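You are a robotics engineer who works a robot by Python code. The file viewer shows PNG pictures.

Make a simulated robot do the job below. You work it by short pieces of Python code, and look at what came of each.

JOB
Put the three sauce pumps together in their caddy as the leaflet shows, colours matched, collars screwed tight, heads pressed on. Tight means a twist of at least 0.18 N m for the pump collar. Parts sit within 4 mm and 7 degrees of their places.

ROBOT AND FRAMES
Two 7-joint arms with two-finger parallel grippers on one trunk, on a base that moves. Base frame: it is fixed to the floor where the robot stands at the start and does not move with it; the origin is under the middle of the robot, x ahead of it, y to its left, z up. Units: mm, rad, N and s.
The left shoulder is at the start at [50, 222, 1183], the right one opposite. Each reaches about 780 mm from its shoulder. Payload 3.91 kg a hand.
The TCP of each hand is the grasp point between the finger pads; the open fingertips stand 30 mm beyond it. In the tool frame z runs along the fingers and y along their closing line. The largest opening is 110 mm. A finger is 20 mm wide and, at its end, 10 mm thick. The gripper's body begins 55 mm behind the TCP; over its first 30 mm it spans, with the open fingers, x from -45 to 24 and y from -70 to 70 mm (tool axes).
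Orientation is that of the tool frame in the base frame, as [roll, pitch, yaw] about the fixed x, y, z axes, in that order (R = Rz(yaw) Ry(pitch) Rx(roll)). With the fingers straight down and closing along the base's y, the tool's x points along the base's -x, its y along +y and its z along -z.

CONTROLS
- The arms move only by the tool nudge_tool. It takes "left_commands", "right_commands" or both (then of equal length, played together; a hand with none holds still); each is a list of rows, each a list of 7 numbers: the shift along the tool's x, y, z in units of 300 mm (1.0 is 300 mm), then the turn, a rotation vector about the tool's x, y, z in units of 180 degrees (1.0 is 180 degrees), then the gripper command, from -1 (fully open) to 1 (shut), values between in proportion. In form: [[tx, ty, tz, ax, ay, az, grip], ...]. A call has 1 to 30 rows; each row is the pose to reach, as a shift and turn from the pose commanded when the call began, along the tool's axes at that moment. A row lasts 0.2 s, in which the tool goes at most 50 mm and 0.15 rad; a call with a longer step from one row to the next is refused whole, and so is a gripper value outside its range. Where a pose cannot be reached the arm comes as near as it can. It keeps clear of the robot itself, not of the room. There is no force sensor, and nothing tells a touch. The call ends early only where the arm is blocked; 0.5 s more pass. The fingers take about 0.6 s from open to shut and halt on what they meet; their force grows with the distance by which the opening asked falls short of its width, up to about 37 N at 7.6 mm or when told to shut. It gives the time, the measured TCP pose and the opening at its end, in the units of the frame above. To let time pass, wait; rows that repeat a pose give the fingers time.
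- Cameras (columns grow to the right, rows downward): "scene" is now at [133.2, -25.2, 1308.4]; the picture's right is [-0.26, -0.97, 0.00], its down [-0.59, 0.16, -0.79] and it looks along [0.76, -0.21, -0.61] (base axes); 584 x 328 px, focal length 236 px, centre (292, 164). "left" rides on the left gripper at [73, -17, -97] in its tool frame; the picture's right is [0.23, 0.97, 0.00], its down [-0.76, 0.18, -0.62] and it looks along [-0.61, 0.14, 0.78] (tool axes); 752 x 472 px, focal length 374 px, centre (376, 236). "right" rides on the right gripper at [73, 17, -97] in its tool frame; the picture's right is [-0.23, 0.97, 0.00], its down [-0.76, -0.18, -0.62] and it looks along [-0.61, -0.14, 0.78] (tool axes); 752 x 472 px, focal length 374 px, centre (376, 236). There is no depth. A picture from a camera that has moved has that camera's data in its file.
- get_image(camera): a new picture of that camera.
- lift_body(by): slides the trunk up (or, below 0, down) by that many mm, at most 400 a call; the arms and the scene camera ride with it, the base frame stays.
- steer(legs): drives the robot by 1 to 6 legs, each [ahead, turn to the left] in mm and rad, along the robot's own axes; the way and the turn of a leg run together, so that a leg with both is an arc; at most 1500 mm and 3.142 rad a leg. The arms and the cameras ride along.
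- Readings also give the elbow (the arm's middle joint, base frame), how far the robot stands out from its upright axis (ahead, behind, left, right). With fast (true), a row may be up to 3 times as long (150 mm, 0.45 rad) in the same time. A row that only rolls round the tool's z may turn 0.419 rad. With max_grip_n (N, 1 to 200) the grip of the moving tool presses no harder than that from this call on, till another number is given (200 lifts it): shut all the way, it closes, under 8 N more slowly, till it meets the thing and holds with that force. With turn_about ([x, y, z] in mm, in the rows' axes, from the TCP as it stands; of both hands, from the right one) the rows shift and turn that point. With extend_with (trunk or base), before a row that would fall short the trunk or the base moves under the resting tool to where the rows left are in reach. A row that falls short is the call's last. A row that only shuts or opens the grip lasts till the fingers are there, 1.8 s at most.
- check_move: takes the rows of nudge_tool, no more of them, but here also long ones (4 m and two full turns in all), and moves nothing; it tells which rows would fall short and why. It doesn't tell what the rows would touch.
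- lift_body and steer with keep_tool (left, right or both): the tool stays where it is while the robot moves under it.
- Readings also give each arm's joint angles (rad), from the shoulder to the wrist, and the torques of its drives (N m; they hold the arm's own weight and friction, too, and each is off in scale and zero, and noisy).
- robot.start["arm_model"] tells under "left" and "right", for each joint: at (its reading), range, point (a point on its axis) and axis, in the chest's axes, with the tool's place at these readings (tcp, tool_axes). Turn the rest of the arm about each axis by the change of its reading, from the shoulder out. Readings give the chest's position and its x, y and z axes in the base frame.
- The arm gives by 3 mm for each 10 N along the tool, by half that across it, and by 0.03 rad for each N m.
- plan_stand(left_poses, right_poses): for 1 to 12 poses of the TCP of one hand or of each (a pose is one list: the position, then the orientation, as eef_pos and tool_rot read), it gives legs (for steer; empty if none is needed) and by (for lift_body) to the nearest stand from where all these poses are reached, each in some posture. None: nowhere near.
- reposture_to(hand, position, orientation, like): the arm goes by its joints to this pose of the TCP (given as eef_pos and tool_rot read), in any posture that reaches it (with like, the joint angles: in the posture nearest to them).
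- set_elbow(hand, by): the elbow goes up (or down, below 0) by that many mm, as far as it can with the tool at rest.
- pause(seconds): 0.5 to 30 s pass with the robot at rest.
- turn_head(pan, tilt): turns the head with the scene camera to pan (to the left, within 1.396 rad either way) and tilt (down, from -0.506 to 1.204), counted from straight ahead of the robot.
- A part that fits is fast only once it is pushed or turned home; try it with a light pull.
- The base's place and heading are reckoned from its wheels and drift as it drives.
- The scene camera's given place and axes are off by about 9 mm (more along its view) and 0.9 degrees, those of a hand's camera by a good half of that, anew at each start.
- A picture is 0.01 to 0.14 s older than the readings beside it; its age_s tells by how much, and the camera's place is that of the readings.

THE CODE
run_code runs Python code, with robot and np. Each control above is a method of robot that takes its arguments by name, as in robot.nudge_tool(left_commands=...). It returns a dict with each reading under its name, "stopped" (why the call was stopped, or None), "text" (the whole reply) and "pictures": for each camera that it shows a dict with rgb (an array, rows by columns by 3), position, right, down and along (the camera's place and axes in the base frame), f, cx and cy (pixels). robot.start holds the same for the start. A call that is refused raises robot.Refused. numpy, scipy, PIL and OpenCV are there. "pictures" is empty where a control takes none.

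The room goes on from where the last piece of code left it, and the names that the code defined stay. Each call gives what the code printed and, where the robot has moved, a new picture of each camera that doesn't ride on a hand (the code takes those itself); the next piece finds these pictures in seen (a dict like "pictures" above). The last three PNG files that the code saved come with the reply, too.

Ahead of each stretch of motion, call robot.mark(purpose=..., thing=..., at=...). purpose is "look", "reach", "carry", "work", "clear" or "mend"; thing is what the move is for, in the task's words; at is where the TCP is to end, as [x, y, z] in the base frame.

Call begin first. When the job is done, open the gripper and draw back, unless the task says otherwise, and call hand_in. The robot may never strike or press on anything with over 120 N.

Request:
begin()

```text
The code runs in /workdir/runs/start0.
time: 0.0
left_eef_pos: [374.0, 149.8, 1191.9]
left_tool_rot: [-3.14, 0.0, -3.141]
left_grip_width: 109.9
left_joint angles: [1.943, 0.698, -1.347, 1.838, -1.152, 1.922, -1.892]
left_joint torques: [10.64, -1.06, 4.92, -1.95, -0.03, -0.01, 0.03]
left_elbow: [272.8, 398.6, 1273.3]
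right_eef_pos: [346.0, -208.3, 1254.2]
right_tool_rot: [3.141, 0.0, 3.14]
right_grip_width: 109.9
right_joint angles: [2.203, 0.85, -1.454, 1.808, -0.977, 2.011, -2.019]
right_joint torques: [8.68, -2.14, 4.4, -2.92, 0.0, -0.01, 0.0]
right_elbow: [218.0, -431.9, 1309.6]
trunk travel left (down, up): [-425.0, 57.0]
robot x, y, heading: [4.7, 1.8, -0.003]
stands out: [420.0, 293.0, 463.0, 497.0]
chest position: [0.4, -0.4, 1182.0]
chest axes: [[1.0, 0.0, 0.0], [0.0, 1.0, 0.0], [0.0, 0.0, 1.0]]
head pan, tilt: [-0.264, 0.658]
at 0 s; pictures: scene
```

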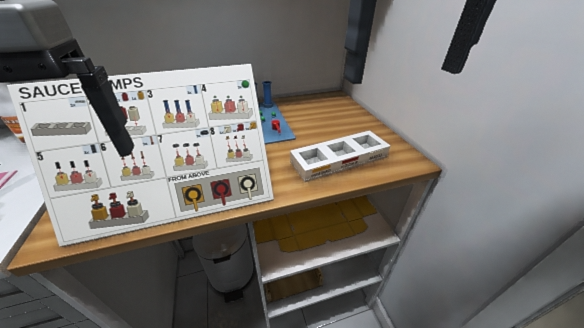

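```python
from PIL import Image
import json
def save(p,name,s=1):
    im=Image.fromarray(p['rgb'])
    if s!=1: im=im.resize((int(im.width*s),int(im.height*s)),Image.LANCZOS)
    im.save(name)
print(robot.start.keys())
print(robot.start['arm_model'])
for c in ['scene','left','right']:
    r=robot.get_image(camera=c)
    p=r['pictures'][c]
    print({k:v for k,v in p.items() if k!='rgb'})
    save(p,c+'.png',3 if c=='scene' else 2)
```

```text
dict_keys(['stopped', 'text', 'time', 'left_eef_pos', 'left_tool_rot', 'left_grip_width', 'left_joint angles', 'left_joint torques', 'left_elbow', 'right_eef_pos', 'right_tool_rot', 'right_grip_width', 'right_joint angles', 'right_joint torques', 'right_elbow', 'trunk travel left (down, up)', 'robot x, y, heading', 'stands out', 'chest position', 'chest axes', 'head pan, tilt', 'pictures', 'arm_model'])
{'left': {'at': [1.94168, 0.69761, -1.34722, 1.83853, -1.15139, 1.92231, -1.89141], 'range': [[-1.15192, 2.96706], [-0.40143, 2.56563], [-2.56563, 2.56563], [0.03491, 2.51327], [-2.86234, 2.86234], [-2.00713, 2.00713], [-3.00197, 3.00197]], 'point': [[50.0, 157.8, 0.0], [50.0, 222.2, 0.0], [113.8, 279.6, 24.8], [272.6, 398.5, 91.3], [316.4, 324.8, 130.8], [374.5, 150.4, 198.3], [374.5, 150.4, 143.3]], 'axis': [[0.0, -1.0, 0.0], [-0.3625, 0.0, 0.932], [-0.7143, -0.6424, -0.2778], [0.4862, -0.1699, -0.8572], [-0.2965, 0.8907, -0.3447], [0.9488, 0.316, 0.0005], [-0.0006, 0.0003, 1.0]], 'slides': [False, False, False, False, False, False, False], 'tcp': [374.6, 150.3, 8.3], 'tool_axes': [[-1.0, -0.001, -0.0006], [-0.001, 1.0, -0.0003], [0.0006, -0.0003, -1.0]]}, 'right': {'at': [2.20191, 0.84928, -1.45421, 1.80816, -0.97773, 2.00992, -2.01865], 'range': [[-1.15192, 2.96706], [-0.40143, 2.56563], [-2.56563, 2.56563], [0.03491, 2.51327],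 [-2.86234, 2.86234], [-2.00713, 2.00713], [-3.00197, 3.00197]], 'point': [[50.0, -157.8, 0.0], [50.0, -222.2, 0.0], [97.6, -289.3, 34.8], [219.4, -432.6, 126.7], [268.5, -369.0, 176.1], [345.4, -209.6, 259.8], [345.4, -209.4, 204.8]], 'axis': [[0.0, -1.0, 0.0], [0.59, 0.0, -0.8074], [0.5333, -0.7508, 0.3898], [-0.6566, -0.0768, 0.7504], [0.393, 0.8142, 0.4273], [-0.9008, 0.4342, 0.0011], [0.0, 0.0026, -1.0]], 'slides': [False, False, False, False, False, False, False], 'tcp': [345.4, -209.1, 69.8], 'tool_axes': [[-1.0, 0.0012, 0.0], [0.0012, 1.0, 0.0026], [0.0, 0.0026, -1.0]]}}
{'position': array([ 133.2,  -25.2, 1308.4]), 'right': array([-0.2604, -0.9655,  0.    ]), 'down': array([-0.5906,  0.1593, -0.7911]), 'along': array([ 0.7638, -0.206 , -0.6117]), 'f': 236.3, 'cx': 292.0, 'cy': 164.0, 'age_s': 0.047}
{'position': array([ 304.1,  133.1, 1288.1]), 'right': array([-2.284e-01,  9.736e-01, -5.000e-04]), 'down': array([0.7604, 0.1787, 0.6244]), 'along': array([ 0.608 ,  0.1422, -0.7811]), 'f': 374.1, 'cx': 376.0, 'cy': 236.0, 'age_s': 0.044}
{'position': array([ 272.7, -192.9, 1348.4]), 'right': array([0.2292, 0.9734, 0.0018]), 'down': array([ 0.7611, -0.1803,  0.623 ]), 'along': array([ 0.6067, -0.1414, -0.7822]), 'f': 374.1, 'cx': 376.0, 'cy': 236.0, 'age_s': 0.053}
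at 0 s; pictures: scene.png, left.png, right.png
```

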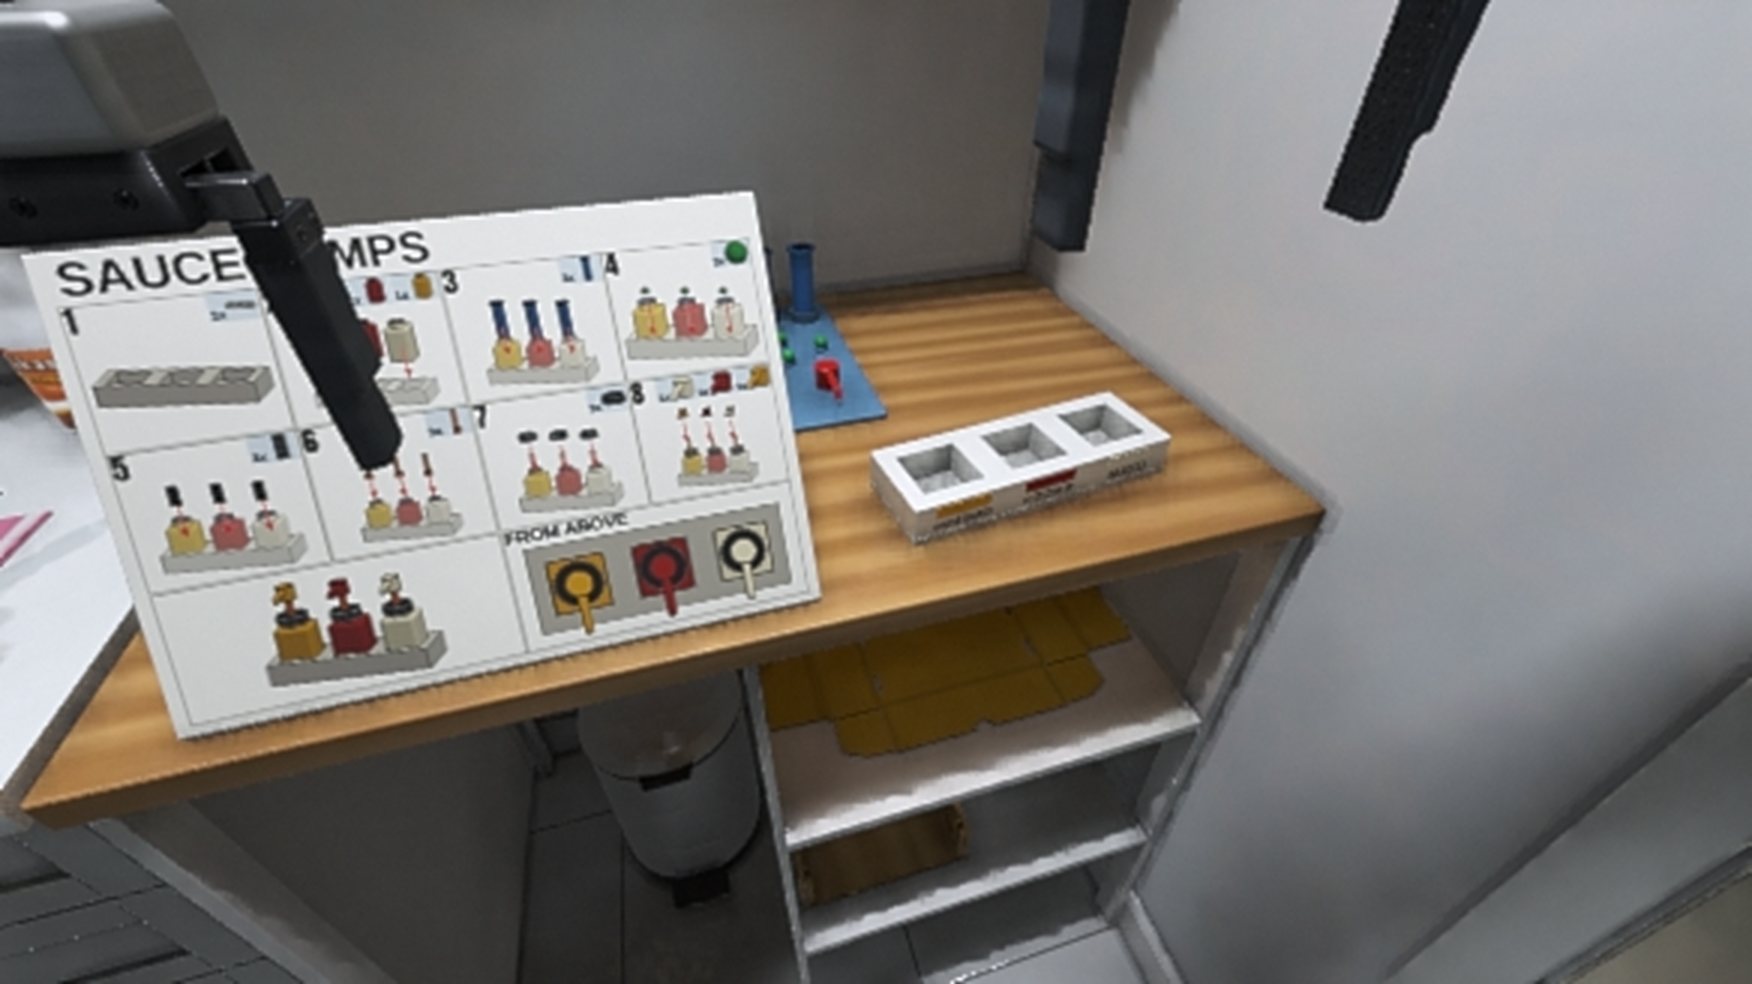

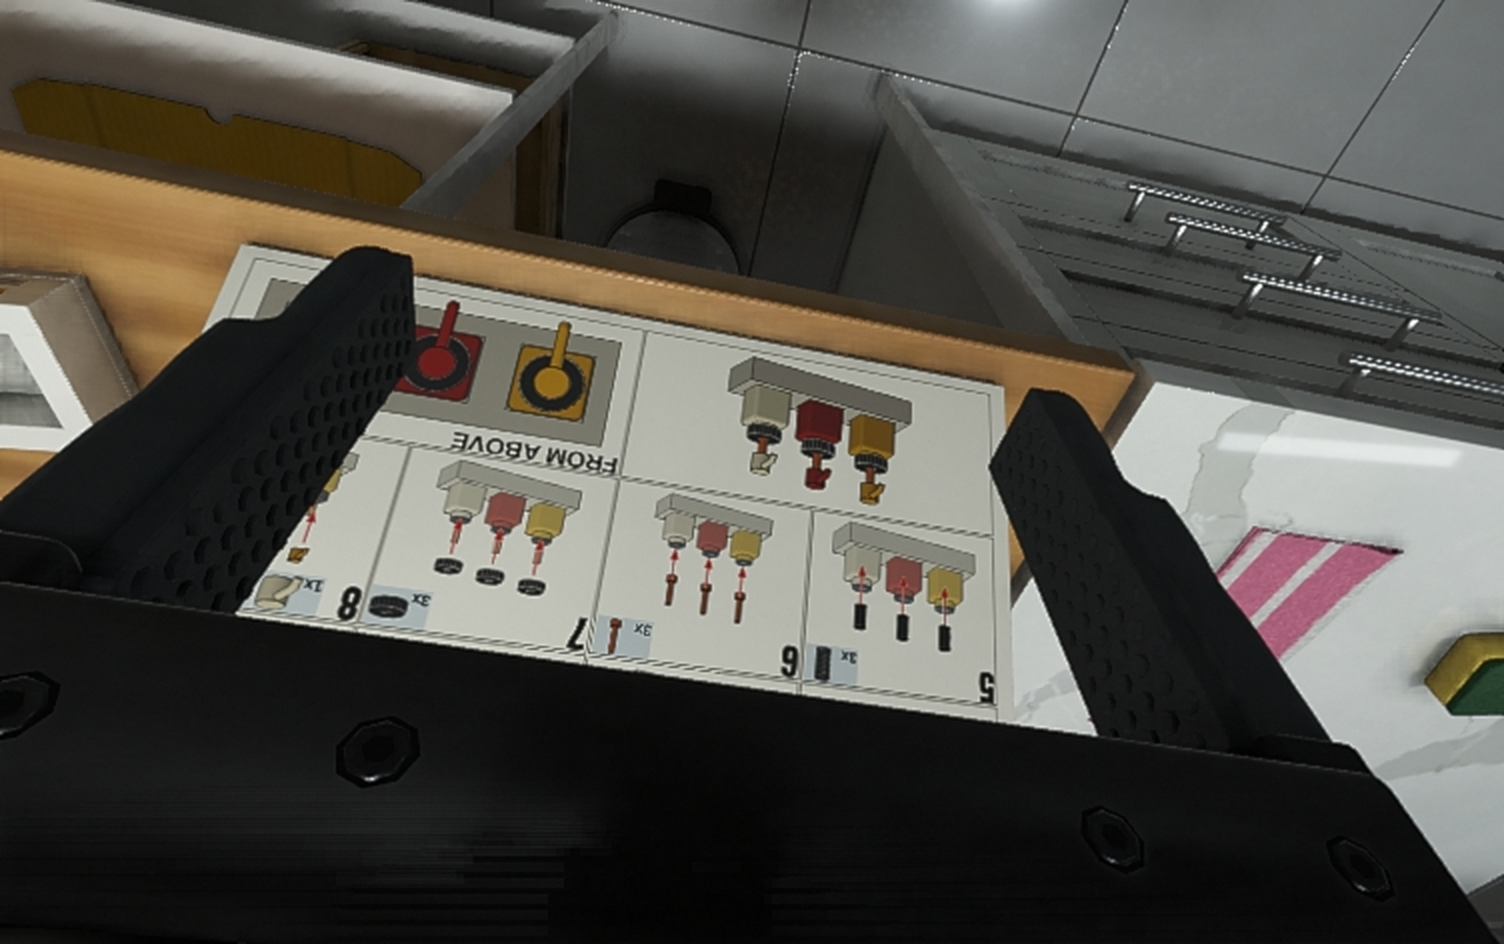

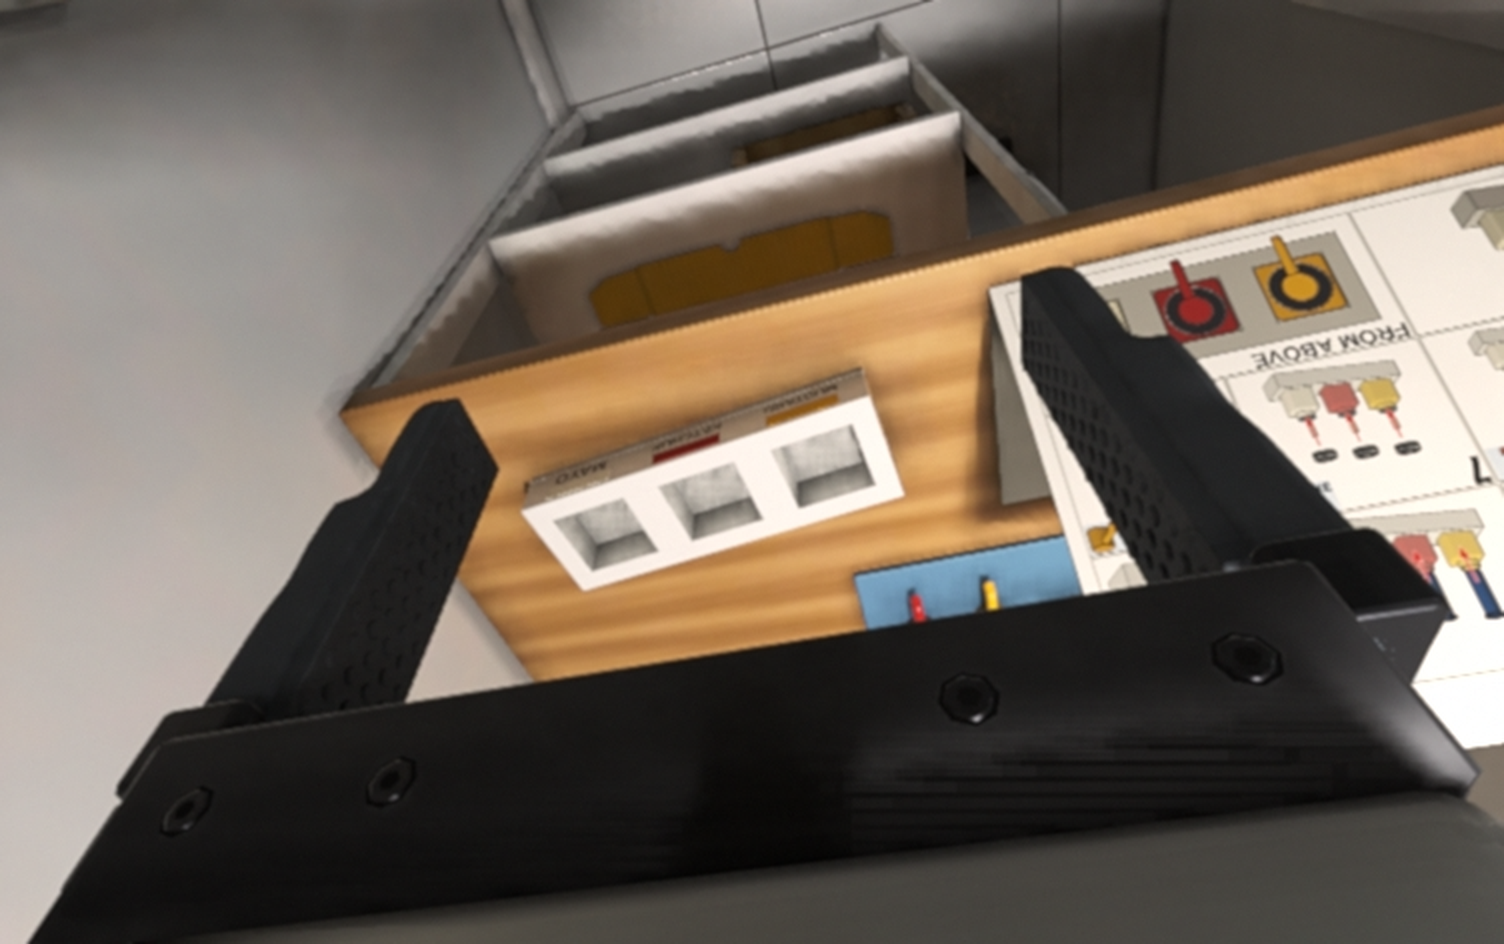

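```python
import cv2
from scipy.spatial.transform import Rotation as Rot
def grab(c):
    return robot.get_image(camera=c)['pictures'][c]
def ray(p,u,v):
    d=np.array(p['along'])+np.array(p['right'])*(u-p['cx'])/p['f']+np.array(p['down'])*(v-p['cy'])/p['f']
    return np.array(p['position'],float),d/np.linalg.norm(d)
def onz(p,u,v,z):
    o,d=ray(p,u,v); return o+d*(z-o[2])/d[2]
def proj(p,X):
    d=np.array(X,float)-p['position']; z=d@p['along']
    return np.array([p['cx']+p['f']*(d@p['right'])/z,p['cy']+p['f']*(d@p['down'])/z]).T
def tri(*obs):
    A=np.zeros((3,3));b=np.zeros(3)
    for p,u,v in obs:
        o,d=ray(p,u,v);M=np.eye(3)-np.outer(d,d);A+=M;b+=M@o
    X=np.linalg.solve(A,b)
    return X.round(1),[ (proj(p,X)-[u,v]).round(1) for p,u,v in obs]
def crop(p,u0,v0,u1,v1,name,s=4,flip=False):
    im=Image.fromarray(p['rgb']).crop((u0,v0,u1,v1)); im=im.resize((im.width*s,im.height*s),Image.BICUBIC)
    if flip: im=im.rotate(180)
    im.save(name)
S0=grab('scene');L0=grab('left');R0=grab('right')
print('caddy top FL',tri((S0,915/3,507/3),(R0,868/2,396/2)))
print('caddy top FR',tri((S0,1171/3,436/3),(R0,522/2,512/2)))
print('caddy top BL',tri((S0,871/3,453/3),(R0,904/2,494/2)))
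print('caddy top BR',tri((S0,1109/3,392/3),(R0,585/2,590/2)))
print('table FR',tri((S0,1324/3,511/3),(R0,342/2,412/2)))
print('table FL',tri((S0,22/3,806/3),(L0,1135/2,373/2)))
print('leaflet BR',tri((S0,820/3,598/3),(R0,989/2,288/2),(L0,243/2,243/2)))
print('leaflet BL',tri((S0,180/3,738/3),(L0,1004/2,385/2)))
print('mat FR',tri((S0,886/3,415/3),(R0,854/2,574/2)))
crop(S0,0,50,300,260,'a.png',6)
crop(L0,100,100,530,370,'b.png',4,True)
```

```text
caddy top FL (array([ 545.2, -174.7,  950.3]), [array([2.5, 1.8]), array([4.7, 3.4])])
caddy top FR (array([ 578.4, -425.2,  956.6]), [array([1.8, 0.7]), array([3.2, 1.7])])
caddy top BL (array([ 637. , -161.5,  944. ]), [array([1.8, 1.5]), array([3.6, 2.8])])
caddy top BR (array([ 665.7, -412.7,  955.1]), [array([1.5, 0.8]), array([2.7, 1.7])])
table FR (array([ 494.5, -534.5,  913.8]), [array([1.7, 0.4]), array([2.9, 1.1])])
table FL (array([479. , 409.9, 900.8]), [array([ 0.2, -0.1]), array([ 0.3, -0.1])])
leaflet BR (array([508.8, -88.6, 910. ]), [array([2.7, 0.9]), array([4.4, 2.9]), array([ 1.7, -1.2])])
leaflet BL (array([499.5, 332.4, 910.3]), [array([ 0.4, -0.3]), array([ 0.5, -0.2])])
mat FR (array([ 749.8, -208.9,  908.2]), [array([1.9, 1.6]), array([3.7, 3. ])])
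at 0 s; pictures: a.png, b.png
```

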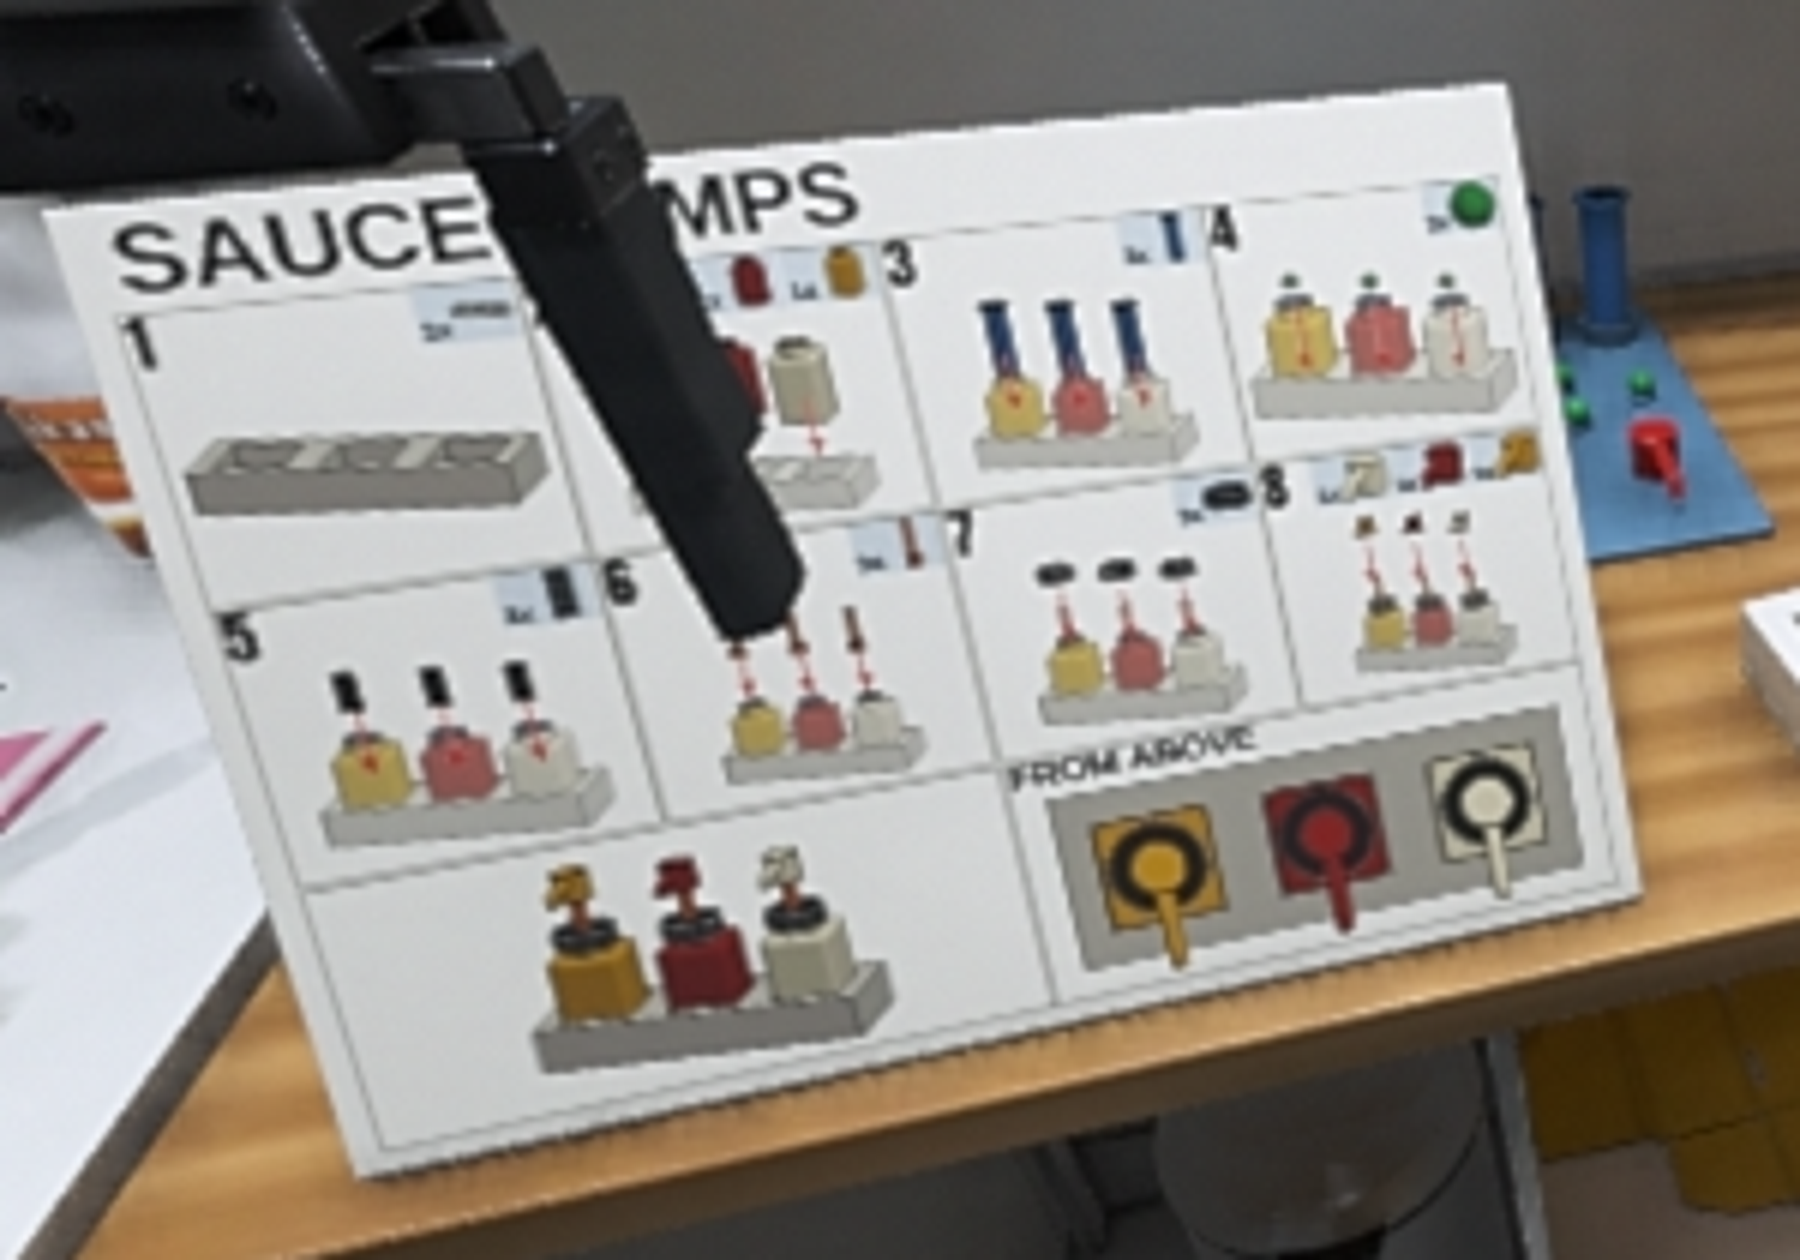

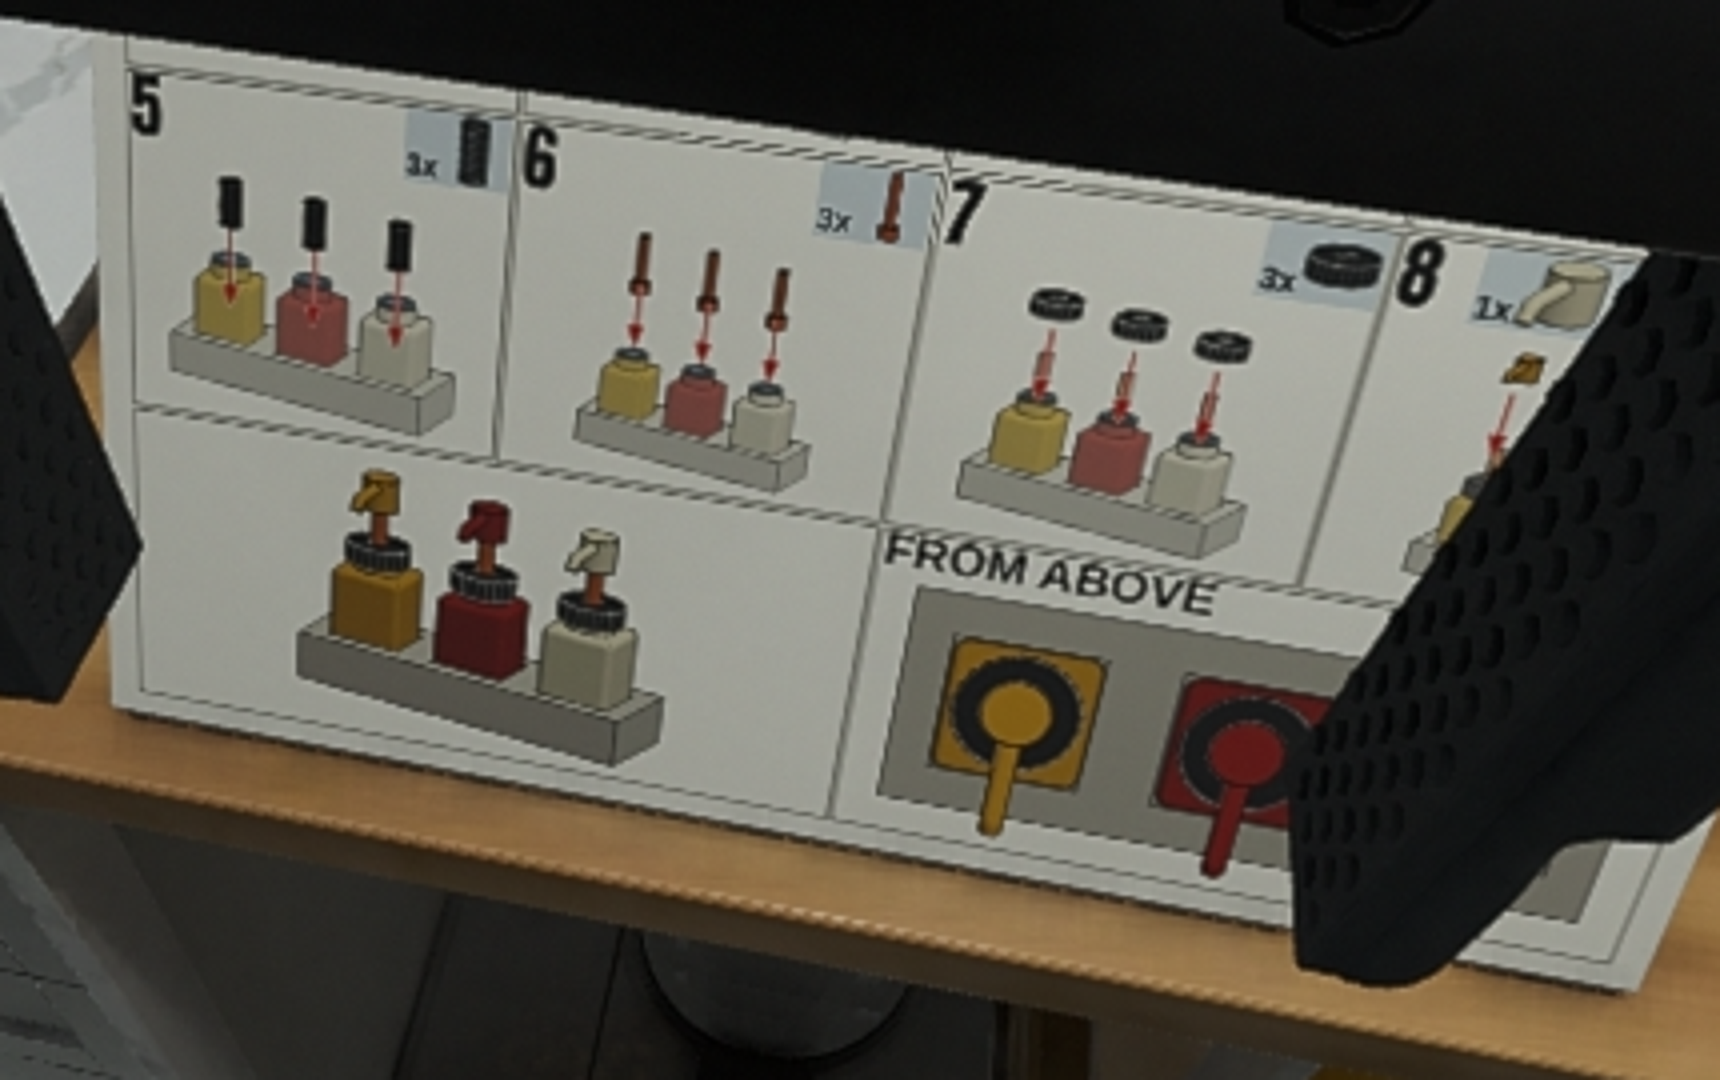

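```python
def ony(p,u,v,y):
    o,d=ray(p,u,v); return o+d*(y-o[1])/d[1]
print('leaflet TL',ony(S0,22/3,253/3,335))
print('leaflet TR',ony(S0,752/3,192/3,-84))
print('leaflet TR side', onz(R0,1002/2,503/2,908), onz(S0,1040/3,285/3,908))
print('cyl base',onz(S0,803/3,315/3,912),'ball',onz(S0,821/3,343/3,918),'red head',onz(S0,827/3,385/3,912))
print('mat BR',onz(S0,822/3,305/3,910),'mat FR',onz(S0,886/3,415/3,910))
D=[np.pi,0,np.pi]
for pts in ([[600,-290,1000]],[[800,-150,930]],[[950,-150,930]],[[950,-150,930],[600,-380,1000]]):
    try:
        r=robot.plan_stand(right_poses=[p+D for p in pts]); print(pts,r['text'])
    except Exception as e: print(e)
```

```text
leaflet TL [ 642.19857231  335.         1170.85049225]
leaflet TR [ 729.06637089  -84.         1152.6312447 ]
leaflet TR side [689.22795551 -90.12433764 908.        ] [1054.55119235 -525.70736257  908.        ]
cyl base [1031.01611036 -165.26943578  912.        ] ball [ 929.15649993 -169.44438644  918.        ] red head [ 834.49364677 -156.69746711  912.        ]
mat BR [1061.86841938 -197.67663279  910.        ] mat FR [ 757.79067392 -204.72665575  910.        ]
[[600, -290, 1000]] legs: [[150.0, 0.0]]
by: 0.0
[[800, -150, 930]] legs: [[0.0, 0.588], [270.4, 0.0], [0.0, -0.065]]
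by: 0.0
[[950, -150, 930]] legs: None
by: None
[[950, -150, 930], [600, -380, 1000]] legs: None
by: None
at 0 s; pictures: scene
```

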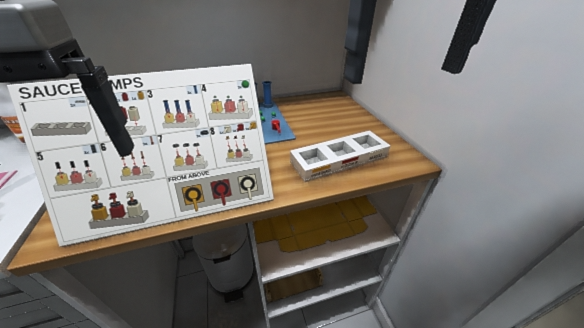

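```python
def Rm(rpy): return Rot.from_euler('xyz',rpy).as_matrix()
def rpy(R): return Rot.from_matrix(R).as_euler('xyz')
def toolR(yaw=0,tilt=0,roll=0):
    # yaw: heading of the hand (deg); tilt: 0 = fingers down, 90 = fingers ahead; roll about fingers
    return Rot.from_euler('z',yaw,degrees=True).as_matrix()@Rot.from_euler('y',-tilt,degrees=True).as_matrix()@np.diag([-1.,1,-1])@Rot.from_euler('z',roll,degrees=True).as_matrix()
def stand_of(r):
    if r.get('legs') is None: return None
    x,y,h=4.7,1.8,-0.003
    for a,t in r['legs']:
        if abs(t)<1e-6: x+=a*np.cos(h);y+=a*np.sin(h)
        else:
            x+=a/t*(np.sin(h+t)-np.sin(h)); y+=-a/t*(np.cos(h+t)-np.cos(h)); h+=t
    return round(x),round(y),round(h,2),r['by']
print(toolR(0,45)[:,2])
for hand in ['right','left']:
  for y in [-160,0,150]:
    for x,t in [(800,0),(850,0),(900,0),(900,45),(950,45),(1000,45),(1050,45),(1000,75),(1050,75),(1100,75)]:
        r=robot.plan_stand(**{hand+'_poses':[[x,y,950]+list(rpy(toolR(0,t)))]})
        print(hand,x,y,t,stand_of(r))
```

```text
[ 0.70710678  0.         -0.70710678]
right 800 -160 0 (230, 151, 0.52, 0.0)
right 850 -160 0 (230, 151, 0.52, 0.0)
right 900 -160 0 (230, 151, 1.04, 0.0)
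right 900 -160 45 (230, 151, 0.26, 0.0)
right 950 -160 45 (230, 151, 0.52, 0.0)
right 1000 -160 45 (230, 151, 0.52, -100.0)
right 1050 -160 45 (230, 151, 1.04, -100.0)
right 1000 -160 75 (230, 151, 0.52, -100.0)
right 1050 -160 75 (230, 151, 0.52, -200.0)
right 1100 -160 75 (230, 151, 1.04, -200.0)
right 800 0 0 (230, 151, 0.26, 0.0)
right 850 0 0 (230, 151, 0.52, 0.0)
right 900 0 0 (230, 151, 1.04, 0.0)
right 900 0 45 (230, 151, 0.26, 0.0)
right 950 0 45 (230, 151, 0.52, 0.0)
right 1000 0 45 (230, 151, 1.04, 0.0)
right 1050 0 45 (230, 151, 1.04, -100.0)
right 1000 0 75 (230, 151, 0.52, 0.0)
right 1050 0 75 (230, 151, 1.04, 0.0)
right 1100 0 75 (230, 151, 1.04, -200.0)
right 800 150 0 (230, 151, 0.52, 0.0)
right 850 150 0 (230, 151, 1.04, 0.0)
right 900 150 0 (230, 151, 1.04, 0.0)
right 900 150 45 (230, 151, 0.52, 0.0)
right 950 150 45 (230, 151, 0.52, -100.0)
right 1000 150 45 (230, 151, 1.04, 0.0)
right 1050 150 45 (230, 151, 1.04, -100.0)
right 1000 150 75 (230, 151, 0.52, -200.0)
right 1050 150 75 (230, 151, 1.04, 0.0)
right 1100 150 75 (230, 151, 1.04, -200.0)
left 800 -160 0 (154, -74, -1.05, 0.0)
left 850 -160 0 (154, -224, -1.05, 0.0)
left 900 -160 0 (154, -149, -1.05, 0.0)
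left 900 -160 45 (154, -224, -0.53, -100.0)
left 950 -160 45 (154, -149, -1.05, 0.0)
left 1000 -160 45 (154, -224, -1.05, -100.0)
left 1050 -160 45 (154, -149, -1.05, -100.0)
left 1000 -160 75 (154, -149, -1.05, -100.0)
left 1050 -160 75 (154, -224, -1.05, -200.0)
left 1100 -160 75 (154, -149, -1.05, -200.0)
left 800 0 0 (155, 1, -1.05, 0.0)
left 850 0 0 (230, 151, -1.05, 0.0)
left 900 0 0 (230, 151, -1.57, 0.0)
left 900 0 45 (154, -74, -0.53, -100.0)
left 950 0 45 (155, 1, -1.05, 0.0)
left 1000 0 45 (230, 151, -1.05, -100.0)
left 1050 0 45 (230, 151, -1.57, -100.0)
left 1000 0 75 (155, 1, -1.05, -100.0)
left 1050 0 75 (230, 151, -1.05, -200.0)
left 1100 0 75 (230, 151, -1.57, -200.0)
left 800 150 0 (230, 151, -0.53, 0.0)
left 850 150 0 (230, 151, -1.05, 0.0)
left 900 150 0 (230, 151, -1.05, 0.0)
left 900 150 45 (155, 1, -0.53, 0.0)
left 950 150 45 (230, 151, -0.53, -100.0)
left 1000 150 45 (230, 151, -1.05, 0.0)
left 1050 150 45 (230, 151, -1.05, -100.0)
left 1000 150 75 (230, 151, -0.53, -200.0)
left 1050 150 75 (230, 151, -1.05, 0.0)
left 1100 150 75 (230, 151, -1.05, -200.0)
at 0 s; pictures: scene
```

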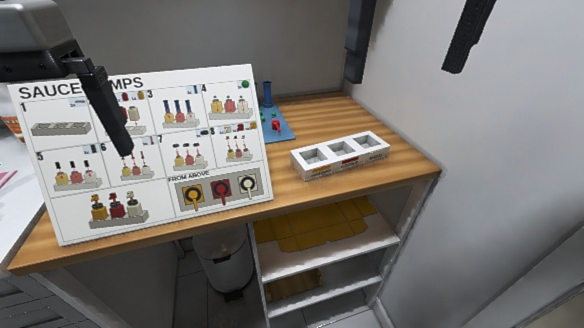

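```python
import time
robot.mark(purpose='look',thing='floor in front of the table',at=[346,-208,1254])
r=robot.turn_head(pan=-0.35,tilt=1.2); H1=grab('scene'); save(H1,'a.png',2)
r=robot.turn_head(pan=0.8,tilt=0.9); H2=grab('scene'); save(H2,'b.png',2)
print(r['text'])
```

```text
time: 3.1
left_eef_pos: [374.0, 149.8, 1191.9]
left_tool_rot: [-3.14, 0.0, -3.141]
left_grip_width: 109.9
left_joint angles: [1.943, 0.698, -1.347, 1.838, -1.152, 1.922, -1.892]
left_joint torques: [10.57, -1.03, 4.85, -1.97, -0.03, -0.03, 0.03]
left_elbow: [272.8, 398.6, 1273.3]
right_eef_pos: [346.0, -208.3, 1254.2]
right_tool_rot: [3.141, 0.0, 3.14]
right_grip_width: 109.9
right_joint angles: [2.203, 0.85, -1.454, 1.808, -0.977, 2.011, -2.019]
right_joint torques: [8.82, -2.02, 4.48, -2.98, -0.02, -0.02, 0.0]
right_elbow: [218.0, -431.9, 1309.6]
trunk travel left (down, up): [-425.0, 57.0]
robot x, y, heading: [4.7, 1.8, -0.003]
stands out: [420.0, 293.0, 463.0, 497.0]
chest position: [0.4, -0.4, 1182.0]
chest axes: [[1.0, 0.0, 0.0], [0.0, 1.0, 0.0], [0.0, 0.0, 1.0]]
head pan, tilt: [0.798, 0.899]
at 3 s; pictures: scene, a.png, b.png
```

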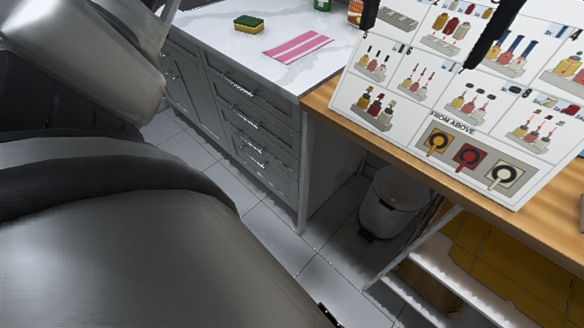

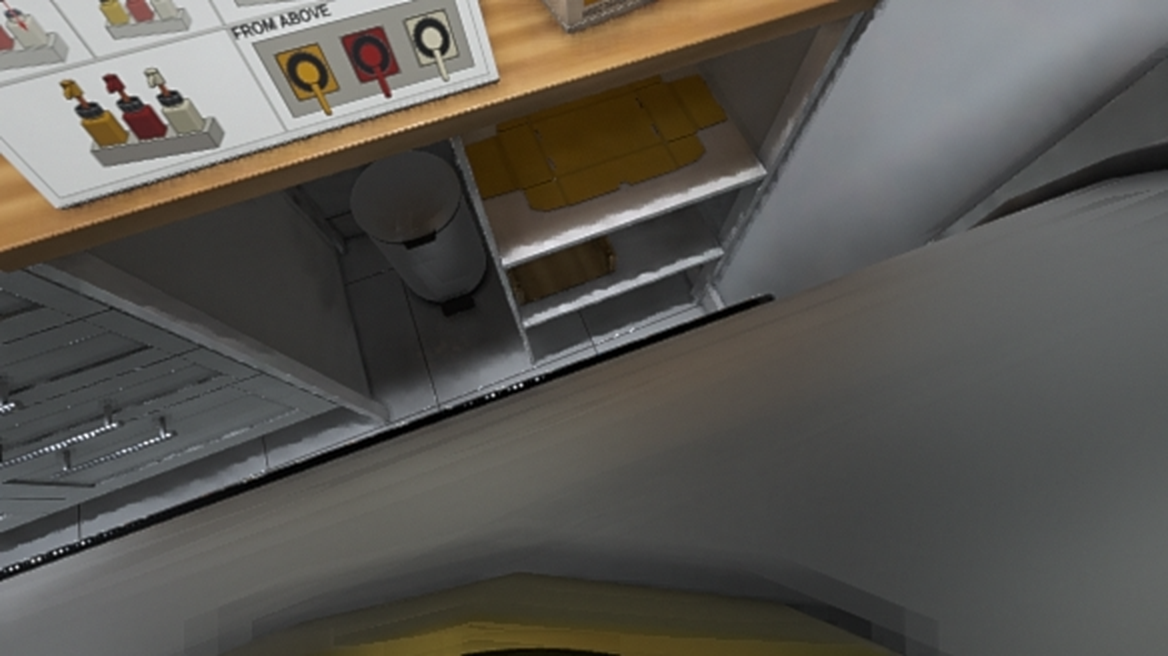

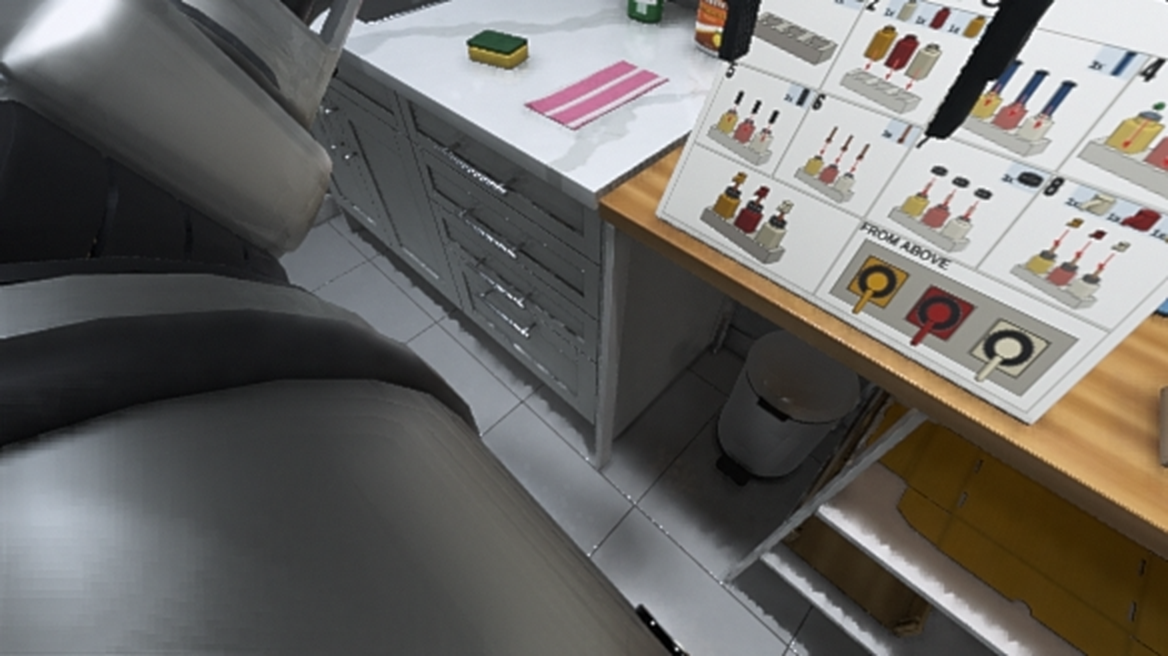

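```python
print('divider',onz(H1,530/2,362/2,0),onz(H2,727/2,582/2,0))
print('left panel',onz(H1,385/2,418/2,0),onz(H2,598/2,465/2,0))
print('right panel',onz(H1,705/2,305/2,0),onz(S0,1110/3,915/3,0))
print('door',onz(H1,925/2,243/2,0),ony(S0,1400/3,975/3,-535),ony(S0,1750/3,660/3,-535))
print('bin',onz(H1,460/2,308/2,20))
AM=robot.start['arm_model']
def fk(hand,q):
    m=AM[hand]; R=np.eye(3); t=np.zeros(3); pts=[];axs=[]
    for i in range(7):
        a=np.array(m['axis'][i]);a=a/np.linalg.norm(a);p=np.array(m['point'][i])
        pts.append(R@p+t);axs.append(R@a)
        Ri=Rot.from_rotvec(a*(q[i]-m['at'][i])).as_matrix()
        t=R@(p-Ri@p)+t; R=R@Ri
    return R@np.array(m['tcp'])+t, R@np.array(m['tool_axes']).T, np.array(pts),np.array(axs)
for h in ['left','right']:
    p,R,pts,_=fk(h,r[h+'_joint angles']); print(p+r['chest position'],rpy(R),pts[3]+r['chest position'])
    rg=np.array(AM[h]['range'])
    best=max((np.linalg.norm(fk(h,[1,0.5,0,q4,0,0,0])[2][5]-pts[1]),q4) for q4 in np.linspace(0.035,1,50)); print(best)
    print([round(np.linalg.norm(fk(h,[1,0.5,0,q4,0,0,0])[2][5]-pts[1])) for q4 in [0.035,0.3,0.5,0.8,1.0,1.5,2,2.5]])
    print(fk(h,np.zeros(7))[:3])
```

```text
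divider [515.91695888 -14.19799658   0.        ] [509.29491501 -18.19580836   0.        ]
left panel [500.7585173  397.57895056   0.        ] [495.07367173 409.30774816   0.        ]
right panel [ 505.1145624  -548.46899441    0.        ] [ 526.09397409 -543.90851167    0.        ]
door [  460.51865733 -1276.89324547     0.        ] [ 239.36749783 -535.          585.17885439] [ 246.81770283 -535.         1008.51821343]
bin [733.13973058 124.94760441  20.        ]
[ 375.23625603  150.00427882 1190.85105592] [-3.14062105e+00  2.61198668e-03 -3.14021509e+00] [ 272.81308846  398.19454843 1273.57249207]
(np.float64(587.0395000868564), np.float64(0.13346938775510203))
[586, 585, 577, 555, 533, 456, 350, 223]
(array([  49.96839112,  222.18917421, -775.67965511]), array([[-1.00000068e+00, -1.68022962e-05,  2.65355942e-05],
       [-1.66210058e-05,  1.00000054e+00,  4.75719277e-05],
       [-2.68363970e-05,  4.81714970e-05, -1.00000022e+00]]), array([[  50.        ,  157.8       ,    0.        ],
       [  50.        ,  222.2       ,    0.        ],
       [  49.9914059 ,  222.21838085,  -89.33218674],
       [  69.92714949,  222.21457816, -297.60956457],
       [  49.89892404,  222.25787243, -389.85515151],
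       [  49.9183231 ,  222.21356141, -585.67960775],
       [  49.94586733,  222.24227065, -640.67959336]]))
[ 345.54308997 -209.82449101 1252.19697586] [3.13903626e+00 1.71532677e-04 3.14043686e+00] [ 219.53677471 -433.15256684 1308.79817879]
(np.float64(587.0178066458043), np.float64(0.13346938775510203))
[586, 585, 577, 555, 533, 456, 350, 223]
(array([  50.03190678, -222.31015675, -775.65447874]), array([[-1.00000071e+00, -6.90674204e-05,  8.49135025e-05],
       [-6.90741052e-05,  1.00000409e+00, -7.85864164e-05],
       [-8.80278379e-05, -7.85923378e-05, -1.00000337e+00]]), array([[  50.        , -157.8       ,    0.        ],
       [  50.        , -222.2       ,    0.        ],
       [  50.00879307, -222.25038993,  -89.32640922],
       [  70.03288293, -222.23567738, -297.68853536],
       [  50.10837629, -222.17772593, -389.87931948],
       [  50.06705554, -222.21947762, -585.65382382],
       [  50.02037875, -222.2485478 , -640.65415996]]))
at 3 s; pictures: none, as the robot has not moved
```

```python
from scipy.optimize import least_squares
from scipy.spatial.transform import Slerp
ST={}
def upd(r):
    ST.update({k:v for k,v in r.items() if k not in('pictures',)}); return r
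upd(r)
def Rz(a): return Rot.from_euler('z',a).as_matrix()
def chest(): return np.array(ST['chest position'],float), np.array(ST['chest axes'],float).T
def pose(h): return np.array(ST[h+'_eef_pos'],float), Rm(ST[h+'_tool_rot'])
def wfk(h,q,ch=None):
    c,C=ch or chest(); p,R,pts,ax=fk(h,q); return C@p+c,C@R,pts@C.T+c
def ik(h,P,R,q0,ch=None,elbow=None,w=0.02):
    rg=np.array(AM[h]['range'])
    def f(q):
        p,Rr,pts=wfk(h,q,ch)
        e=list(p-P)+list(Rot.from_matrix(Rr@R.T).as_rotvec()*300)
        if elbow is not None: e+=list((pts[3]-elbow)*w)
        else: e+=list((q-q0)*2)
        return e
    q0=np.clip(q0,rg[:,0]+0.031,rg[:,1]-0.031)
    s=least_squares(f,q0,bounds=(rg[:,0]+0.03,rg[:,1]-0.03))
    p,Rr,pts=wfk(h,s.x,ch)
    return s.x,np.linalg.norm(p-P),np.linalg.norm(Rot.from_matrix(Rr@R.T).as_rotvec()),pts
np.set_printoptions(suppress=True,precision=3,linewidth=160)
CH1=(np.array([187,-30,1239.]),Rz(np.radians(-60)))
Pobs=np.array([420,-320,1080.]);Robs=toolR(5,90,180)
rng=np.random.default_rng(0)
for k in range(8):
    q,ep,er,pts=ik('right',Pobs,Robs,np.array([0.3,0.3,0,1.8,0,0,0])+rng.normal(size=7)*(0.8 if k else 0),CH1,elbow=np.array([-20,-300,980]))
    print(q,round(ep,1),round(er,3),pts[3].round())
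```

```text
[ 0.215  0.402 -0.735  2.185 -2.239  0.489 -0.364] 0.0 0.0 [ -33. -301.  969.]
[ 0.441  0.574 -0.988  2.186  0.538 -0.304 -2.972] 0.0 0.0 [ -48. -363. 1009.]
[ 0.215  0.402 -0.734  2.186  0.902 -0.489  2.778] 0.0 0.0 [ -33. -301.  969.]
[ 0.441  0.574 -0.988  2.186  0.538 -0.304 -2.972] 0.0 0.0 [ -48. -363. 1009.]
[ 0.441  0.574 -0.988  2.186  0.538 -0.304 -2.972] 0.0 0.0 [ -48. -363. 1009.]
[ 0.215  0.402 -0.734  2.186  0.902 -0.489  2.778] 0.0 0.0 [ -33. -301.  969.]
[ 0.215  0.402 -0.735  2.185 -2.239  0.489 -0.364] 0.0 0.0 [ -33. -301.  969.]
[ 0.441  0.574 -0.988  2.186  0.538 -0.304 -2.972] 0.0 0.0 [ -48. -363. 1009.]
at 3 s; pictures: none, as the robot has not moved
```

```python
qobs=np.array([0.215,0.402,-0.735,2.185,-2.239,0.489,-0.364])
def handpts(h,P,R,w=110):
    s=-1 if h=='left' else 1
    L=[[x,y*(w/2+10),30] for x in(-10,10) for y in(-1,1)]+[[x,y,z] for x in(-45,24) for y in(-70,70) for z in(-55,-85)]+[[95,s*17+y,z] for y in(-25,25) for z in(-80,-125)]
    return np.array(L)@R.T+P
ch0=(np.array([0.4,-0.4,1239.]),np.eye(3))
q0=np.array(ST['right_joint angles'])
for t in np.linspace(0,1,9):
    p,R,pts=wfk('right',q0+(qobs-q0)*t,ch0); print(round(t,2),p.round(),pts[3].round(),pts[5].round(),handpts('right',p,R).min(0).round(),handpts('right',p,R).max(0).round())
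th=np.radians(-60); 
# straight a, then arc
chord=32/np.sin(-th/2); a=187-4.7-chord*np.cos(th/2); arc=chord*(-th/2)/np.sin(-th/2); print(a,arc)
for t in np.linspace(0,1,7):
    hh=th*t; Rr=arc/th
    c=np.array([4.7+a+Rr*np.sin(hh),1.8-Rr*(np.cos(hh)-1),1239])
    for h,q in(('right',qobs),('left',np.array(ST['left_joint angles']))):
        p,R,pts=wfk(h,q,(c,Rz(hh)));hp=handpts(h,p,R); print(h,round(t,2),p.round(),pts[3].round(),hp.min(0).round(),hp.max(0).round())
```

```text
0.0 [ 346. -210. 1309.] [ 220. -433. 1366.] [ 346. -210. 1499.] [ 251. -280. 1279.] [ 391. -140. 1434.]
0.12 [ 382. -162. 1249.] [ 255. -421. 1326.] [ 376. -184. 1437.] [ 283. -247. 1211.] [ 435.  -93. 1377.]
0.25 [ 401. -111. 1191.] [ 281. -409. 1276.] [ 392. -161. 1374.] [ 303. -211. 1144.] [ 463.  -40. 1326.]
0.38 [ 406.  -58. 1142.] [ 292. -396. 1219.] [ 396. -143. 1312.] [ 311. -171. 1086.] [ 475.   10. 1286.]
0.5 [ 400.  -10. 1106.] [ 289. -383. 1159.] [ 388. -129. 1254.] [ 312. -127. 1045.] [ 475.   53. 1258.]
0.62 [ 388.   31. 1086.] [ 269. -369. 1099.] [ 372. -119. 1201.] [ 311.  -83. 1026.] [ 466.   81. 1239.]
0.75 [ 378.   57. 1078.] [ 234. -355. 1045.] [ 349. -114. 1155.] [ 292.  -42. 1029.] [ 451.   92. 1223.]
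0.88 [ 371.   67. 1079.] [ 185. -341. 1000.] [ 320. -113. 1114.] [ 277.  -40. 1028.] [ 442.  111. 1203.]
1.0 [ 368.   56. 1080.] [ 124. -327.  969.] [ 288. -116. 1080.] [ 269.  -75. 1035.] [ 440.  111. 1175.]
126.87437415779593 67.02064327658228
right 0.0 [ 499.   59. 1080.] [ 256. -325.  969.] [ 400.  -72. 1035.] [ 571.  113. 1175.]
left 0.0 [ 506.  152. 1248.] [ 404.  400. 1331.] [ 411.   82. 1218.] [ 551.  222. 1373.]
right 0.17 [ 514.   -7. 1080.] [ 208. -342.  969.] [ 408. -134. 1035.] [ 585.   55. 1175.]
left 0.17 [ 538.   84. 1248.] [ 480.  346. 1331.] [ 437.    7. 1218.] [ 594.  157. 1373.]
right 0.33 [ 518.  -74. 1080.] [ 158. -351.  969.] [ 409. -192. 1035.] [ 585.   -7. 1175.]
left 0.33 [ 557.   11. 1248.] [ 546.  279. 1331.] [ 453.  -70. 1218.] [ 623.   85. 1373.]
right 0.5 [ 510. -141. 1080.] [ 108. -351.  969.] [ 400. -247. 1035.] [ 572.  -71. 1175.]
left 0.5 [ 563.  -64. 1248.] [ 599.  202. 1331.] [ 460. -147. 1218.] [ 637.    9. 1373.]
right 0.67 [ 491. -206. 1080.] [  58. -343.  969.] [ 374. -305. 1035.] [ 545. -134. 1175.]
left 0.67 [ 557. -139. 1248.] [ 638.  117. 1331.] [ 457. -221. 1218.] [ 636.  -70. 1373.]
right 0.83 [ 460. -266. 1080.] [  10. -326.  969.] [ 338. -356. 1035.] [ 506. -196. 1175.]
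left 0.83 [ 537. -212. 1248.] [ 661.   26. 1331.] [ 443. -291. 1218.] [ 619. -133. 1373.]
right 1.0 [ 420. -320. 1080.] [ -34. -301.  969.] [ 295. -397. 1035.] [ 456. -253. 1175.]
left 1.0 [ 505. -280. 1248.] [ 668.  -67. 1331.] [ 421. -353. 1218.] [ 588. -193. 1373.]
at 3 s; pictures: none, as the robot has not moved
```

```python
Pobs=np.array([420,-320,1115.])
qobs,ep,er,pts=ik('right',Pobs,Robs,qobs,CH1,elbow=np.array([-20,-300,980]))
robot.mark(purpose='reach',thing='stand at the table for the bottles',at=[505,-280,1248])
upd(robot.lift_body(by=57))
p,R,_=wfk('right',qobs)
r=upd(robot.reposture_to(hand='right',position=p.tolist(),orientation=rpy(R).tolist(),like=qobs.tolist()))
print(r['text'])
```

```text
time: 8.4
left_eef_pos: [374.3, 149.9, 1249.6]
left_tool_rot: [-3.14, 0.0, -3.141]
left_grip_width: 109.9
left_joint angles: [1.944, 0.696, -1.347, 1.836, -1.15, 1.923, -1.892]
left_joint torques: [10.59, -1.59, 5.0, -2.03, -0.07, -0.04, 0.01]
left_elbow: [272.3, 398.5, 1331.6]
right_eef_pos: [367.3, 57.1, 1117.3]
right_tool_rot: [1.71, -1.567, 2.569]
right_grip_width: 109.9
right_joint angles: [1.492, 0.651, -1.988, 2.25, -0.834, -0.611, -1.005]
right_joint torques: [9.24, 0.14, 5.57, 1.24, -0.54, -0.47, 0.05]
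right_elbow: [295.7, -385.2, 1214.5]
trunk travel left (down, up): [-482.0, 0.0]
robot x, y, heading: [4.7, 1.8, -0.003]
stands out: [440.0, 293.0, 463.0, 456.0]
chest position: [0.3, -0.1, 1240.6]
chest axes: [[1.0, 0.0, 0.0], [0.0, 1.0, -0.0001], [0.0, 0.0001, 1.0]]
head pan, tilt: [0.798, 0.899]
at 8 s; pictures: scene
```

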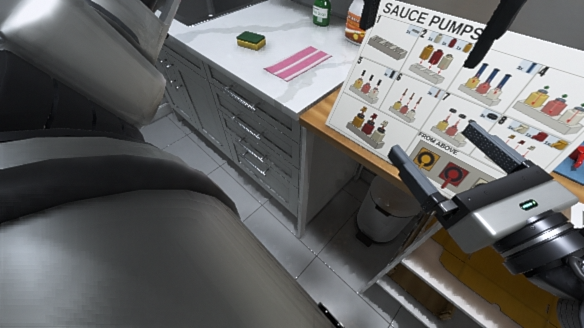

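```python
r=upd(robot.set_elbow(hand='right',by=-200))
print(r['text'])
```

```text
time: 10.6
left_eef_pos: [374.2, 149.8, 1249.7]
left_tool_rot: [-3.14, 0.0, -3.141]
left_grip_width: 109.9
left_joint angles: [1.941, 0.698, -1.349, 1.84, -1.152, 1.92, -1.892]
left_joint torques: [9.89, -0.34, 4.77, -1.67, -0.12, -0.07, 0.03]
left_elbow: [272.1, 397.3, 1333.8]
right_eef_pos: [367.2, 57.2, 1117.2]
right_tool_rot: [2.648, -1.568, 1.631]
right_grip_width: 109.9
right_joint angles: [0.492, 0.555, -0.941, 2.246, 0.572, -0.415, -2.939]
right_joint torques: [7.39, 0.29, 4.01, 4.0, -0.21, 0.78, -0.04]
right_elbow: [184.3, -362.6, 1016.4]
trunk travel left (down, up): [-482.0, 0.0]
robot x, y, heading: [4.7, 1.8, -0.003]
stands out: [440.0, 293.0, 464.0, 435.0]
chest position: [0.8, 1.0, 1241.1]
chest axes: [[1.0, 0.0, 0.0002], [0.0, 1.0, -0.0001], [-0.0002, 0.0001, 1.0]]
head pan, tilt: [0.798, 0.899]
at 11 s; pictures: scene
```

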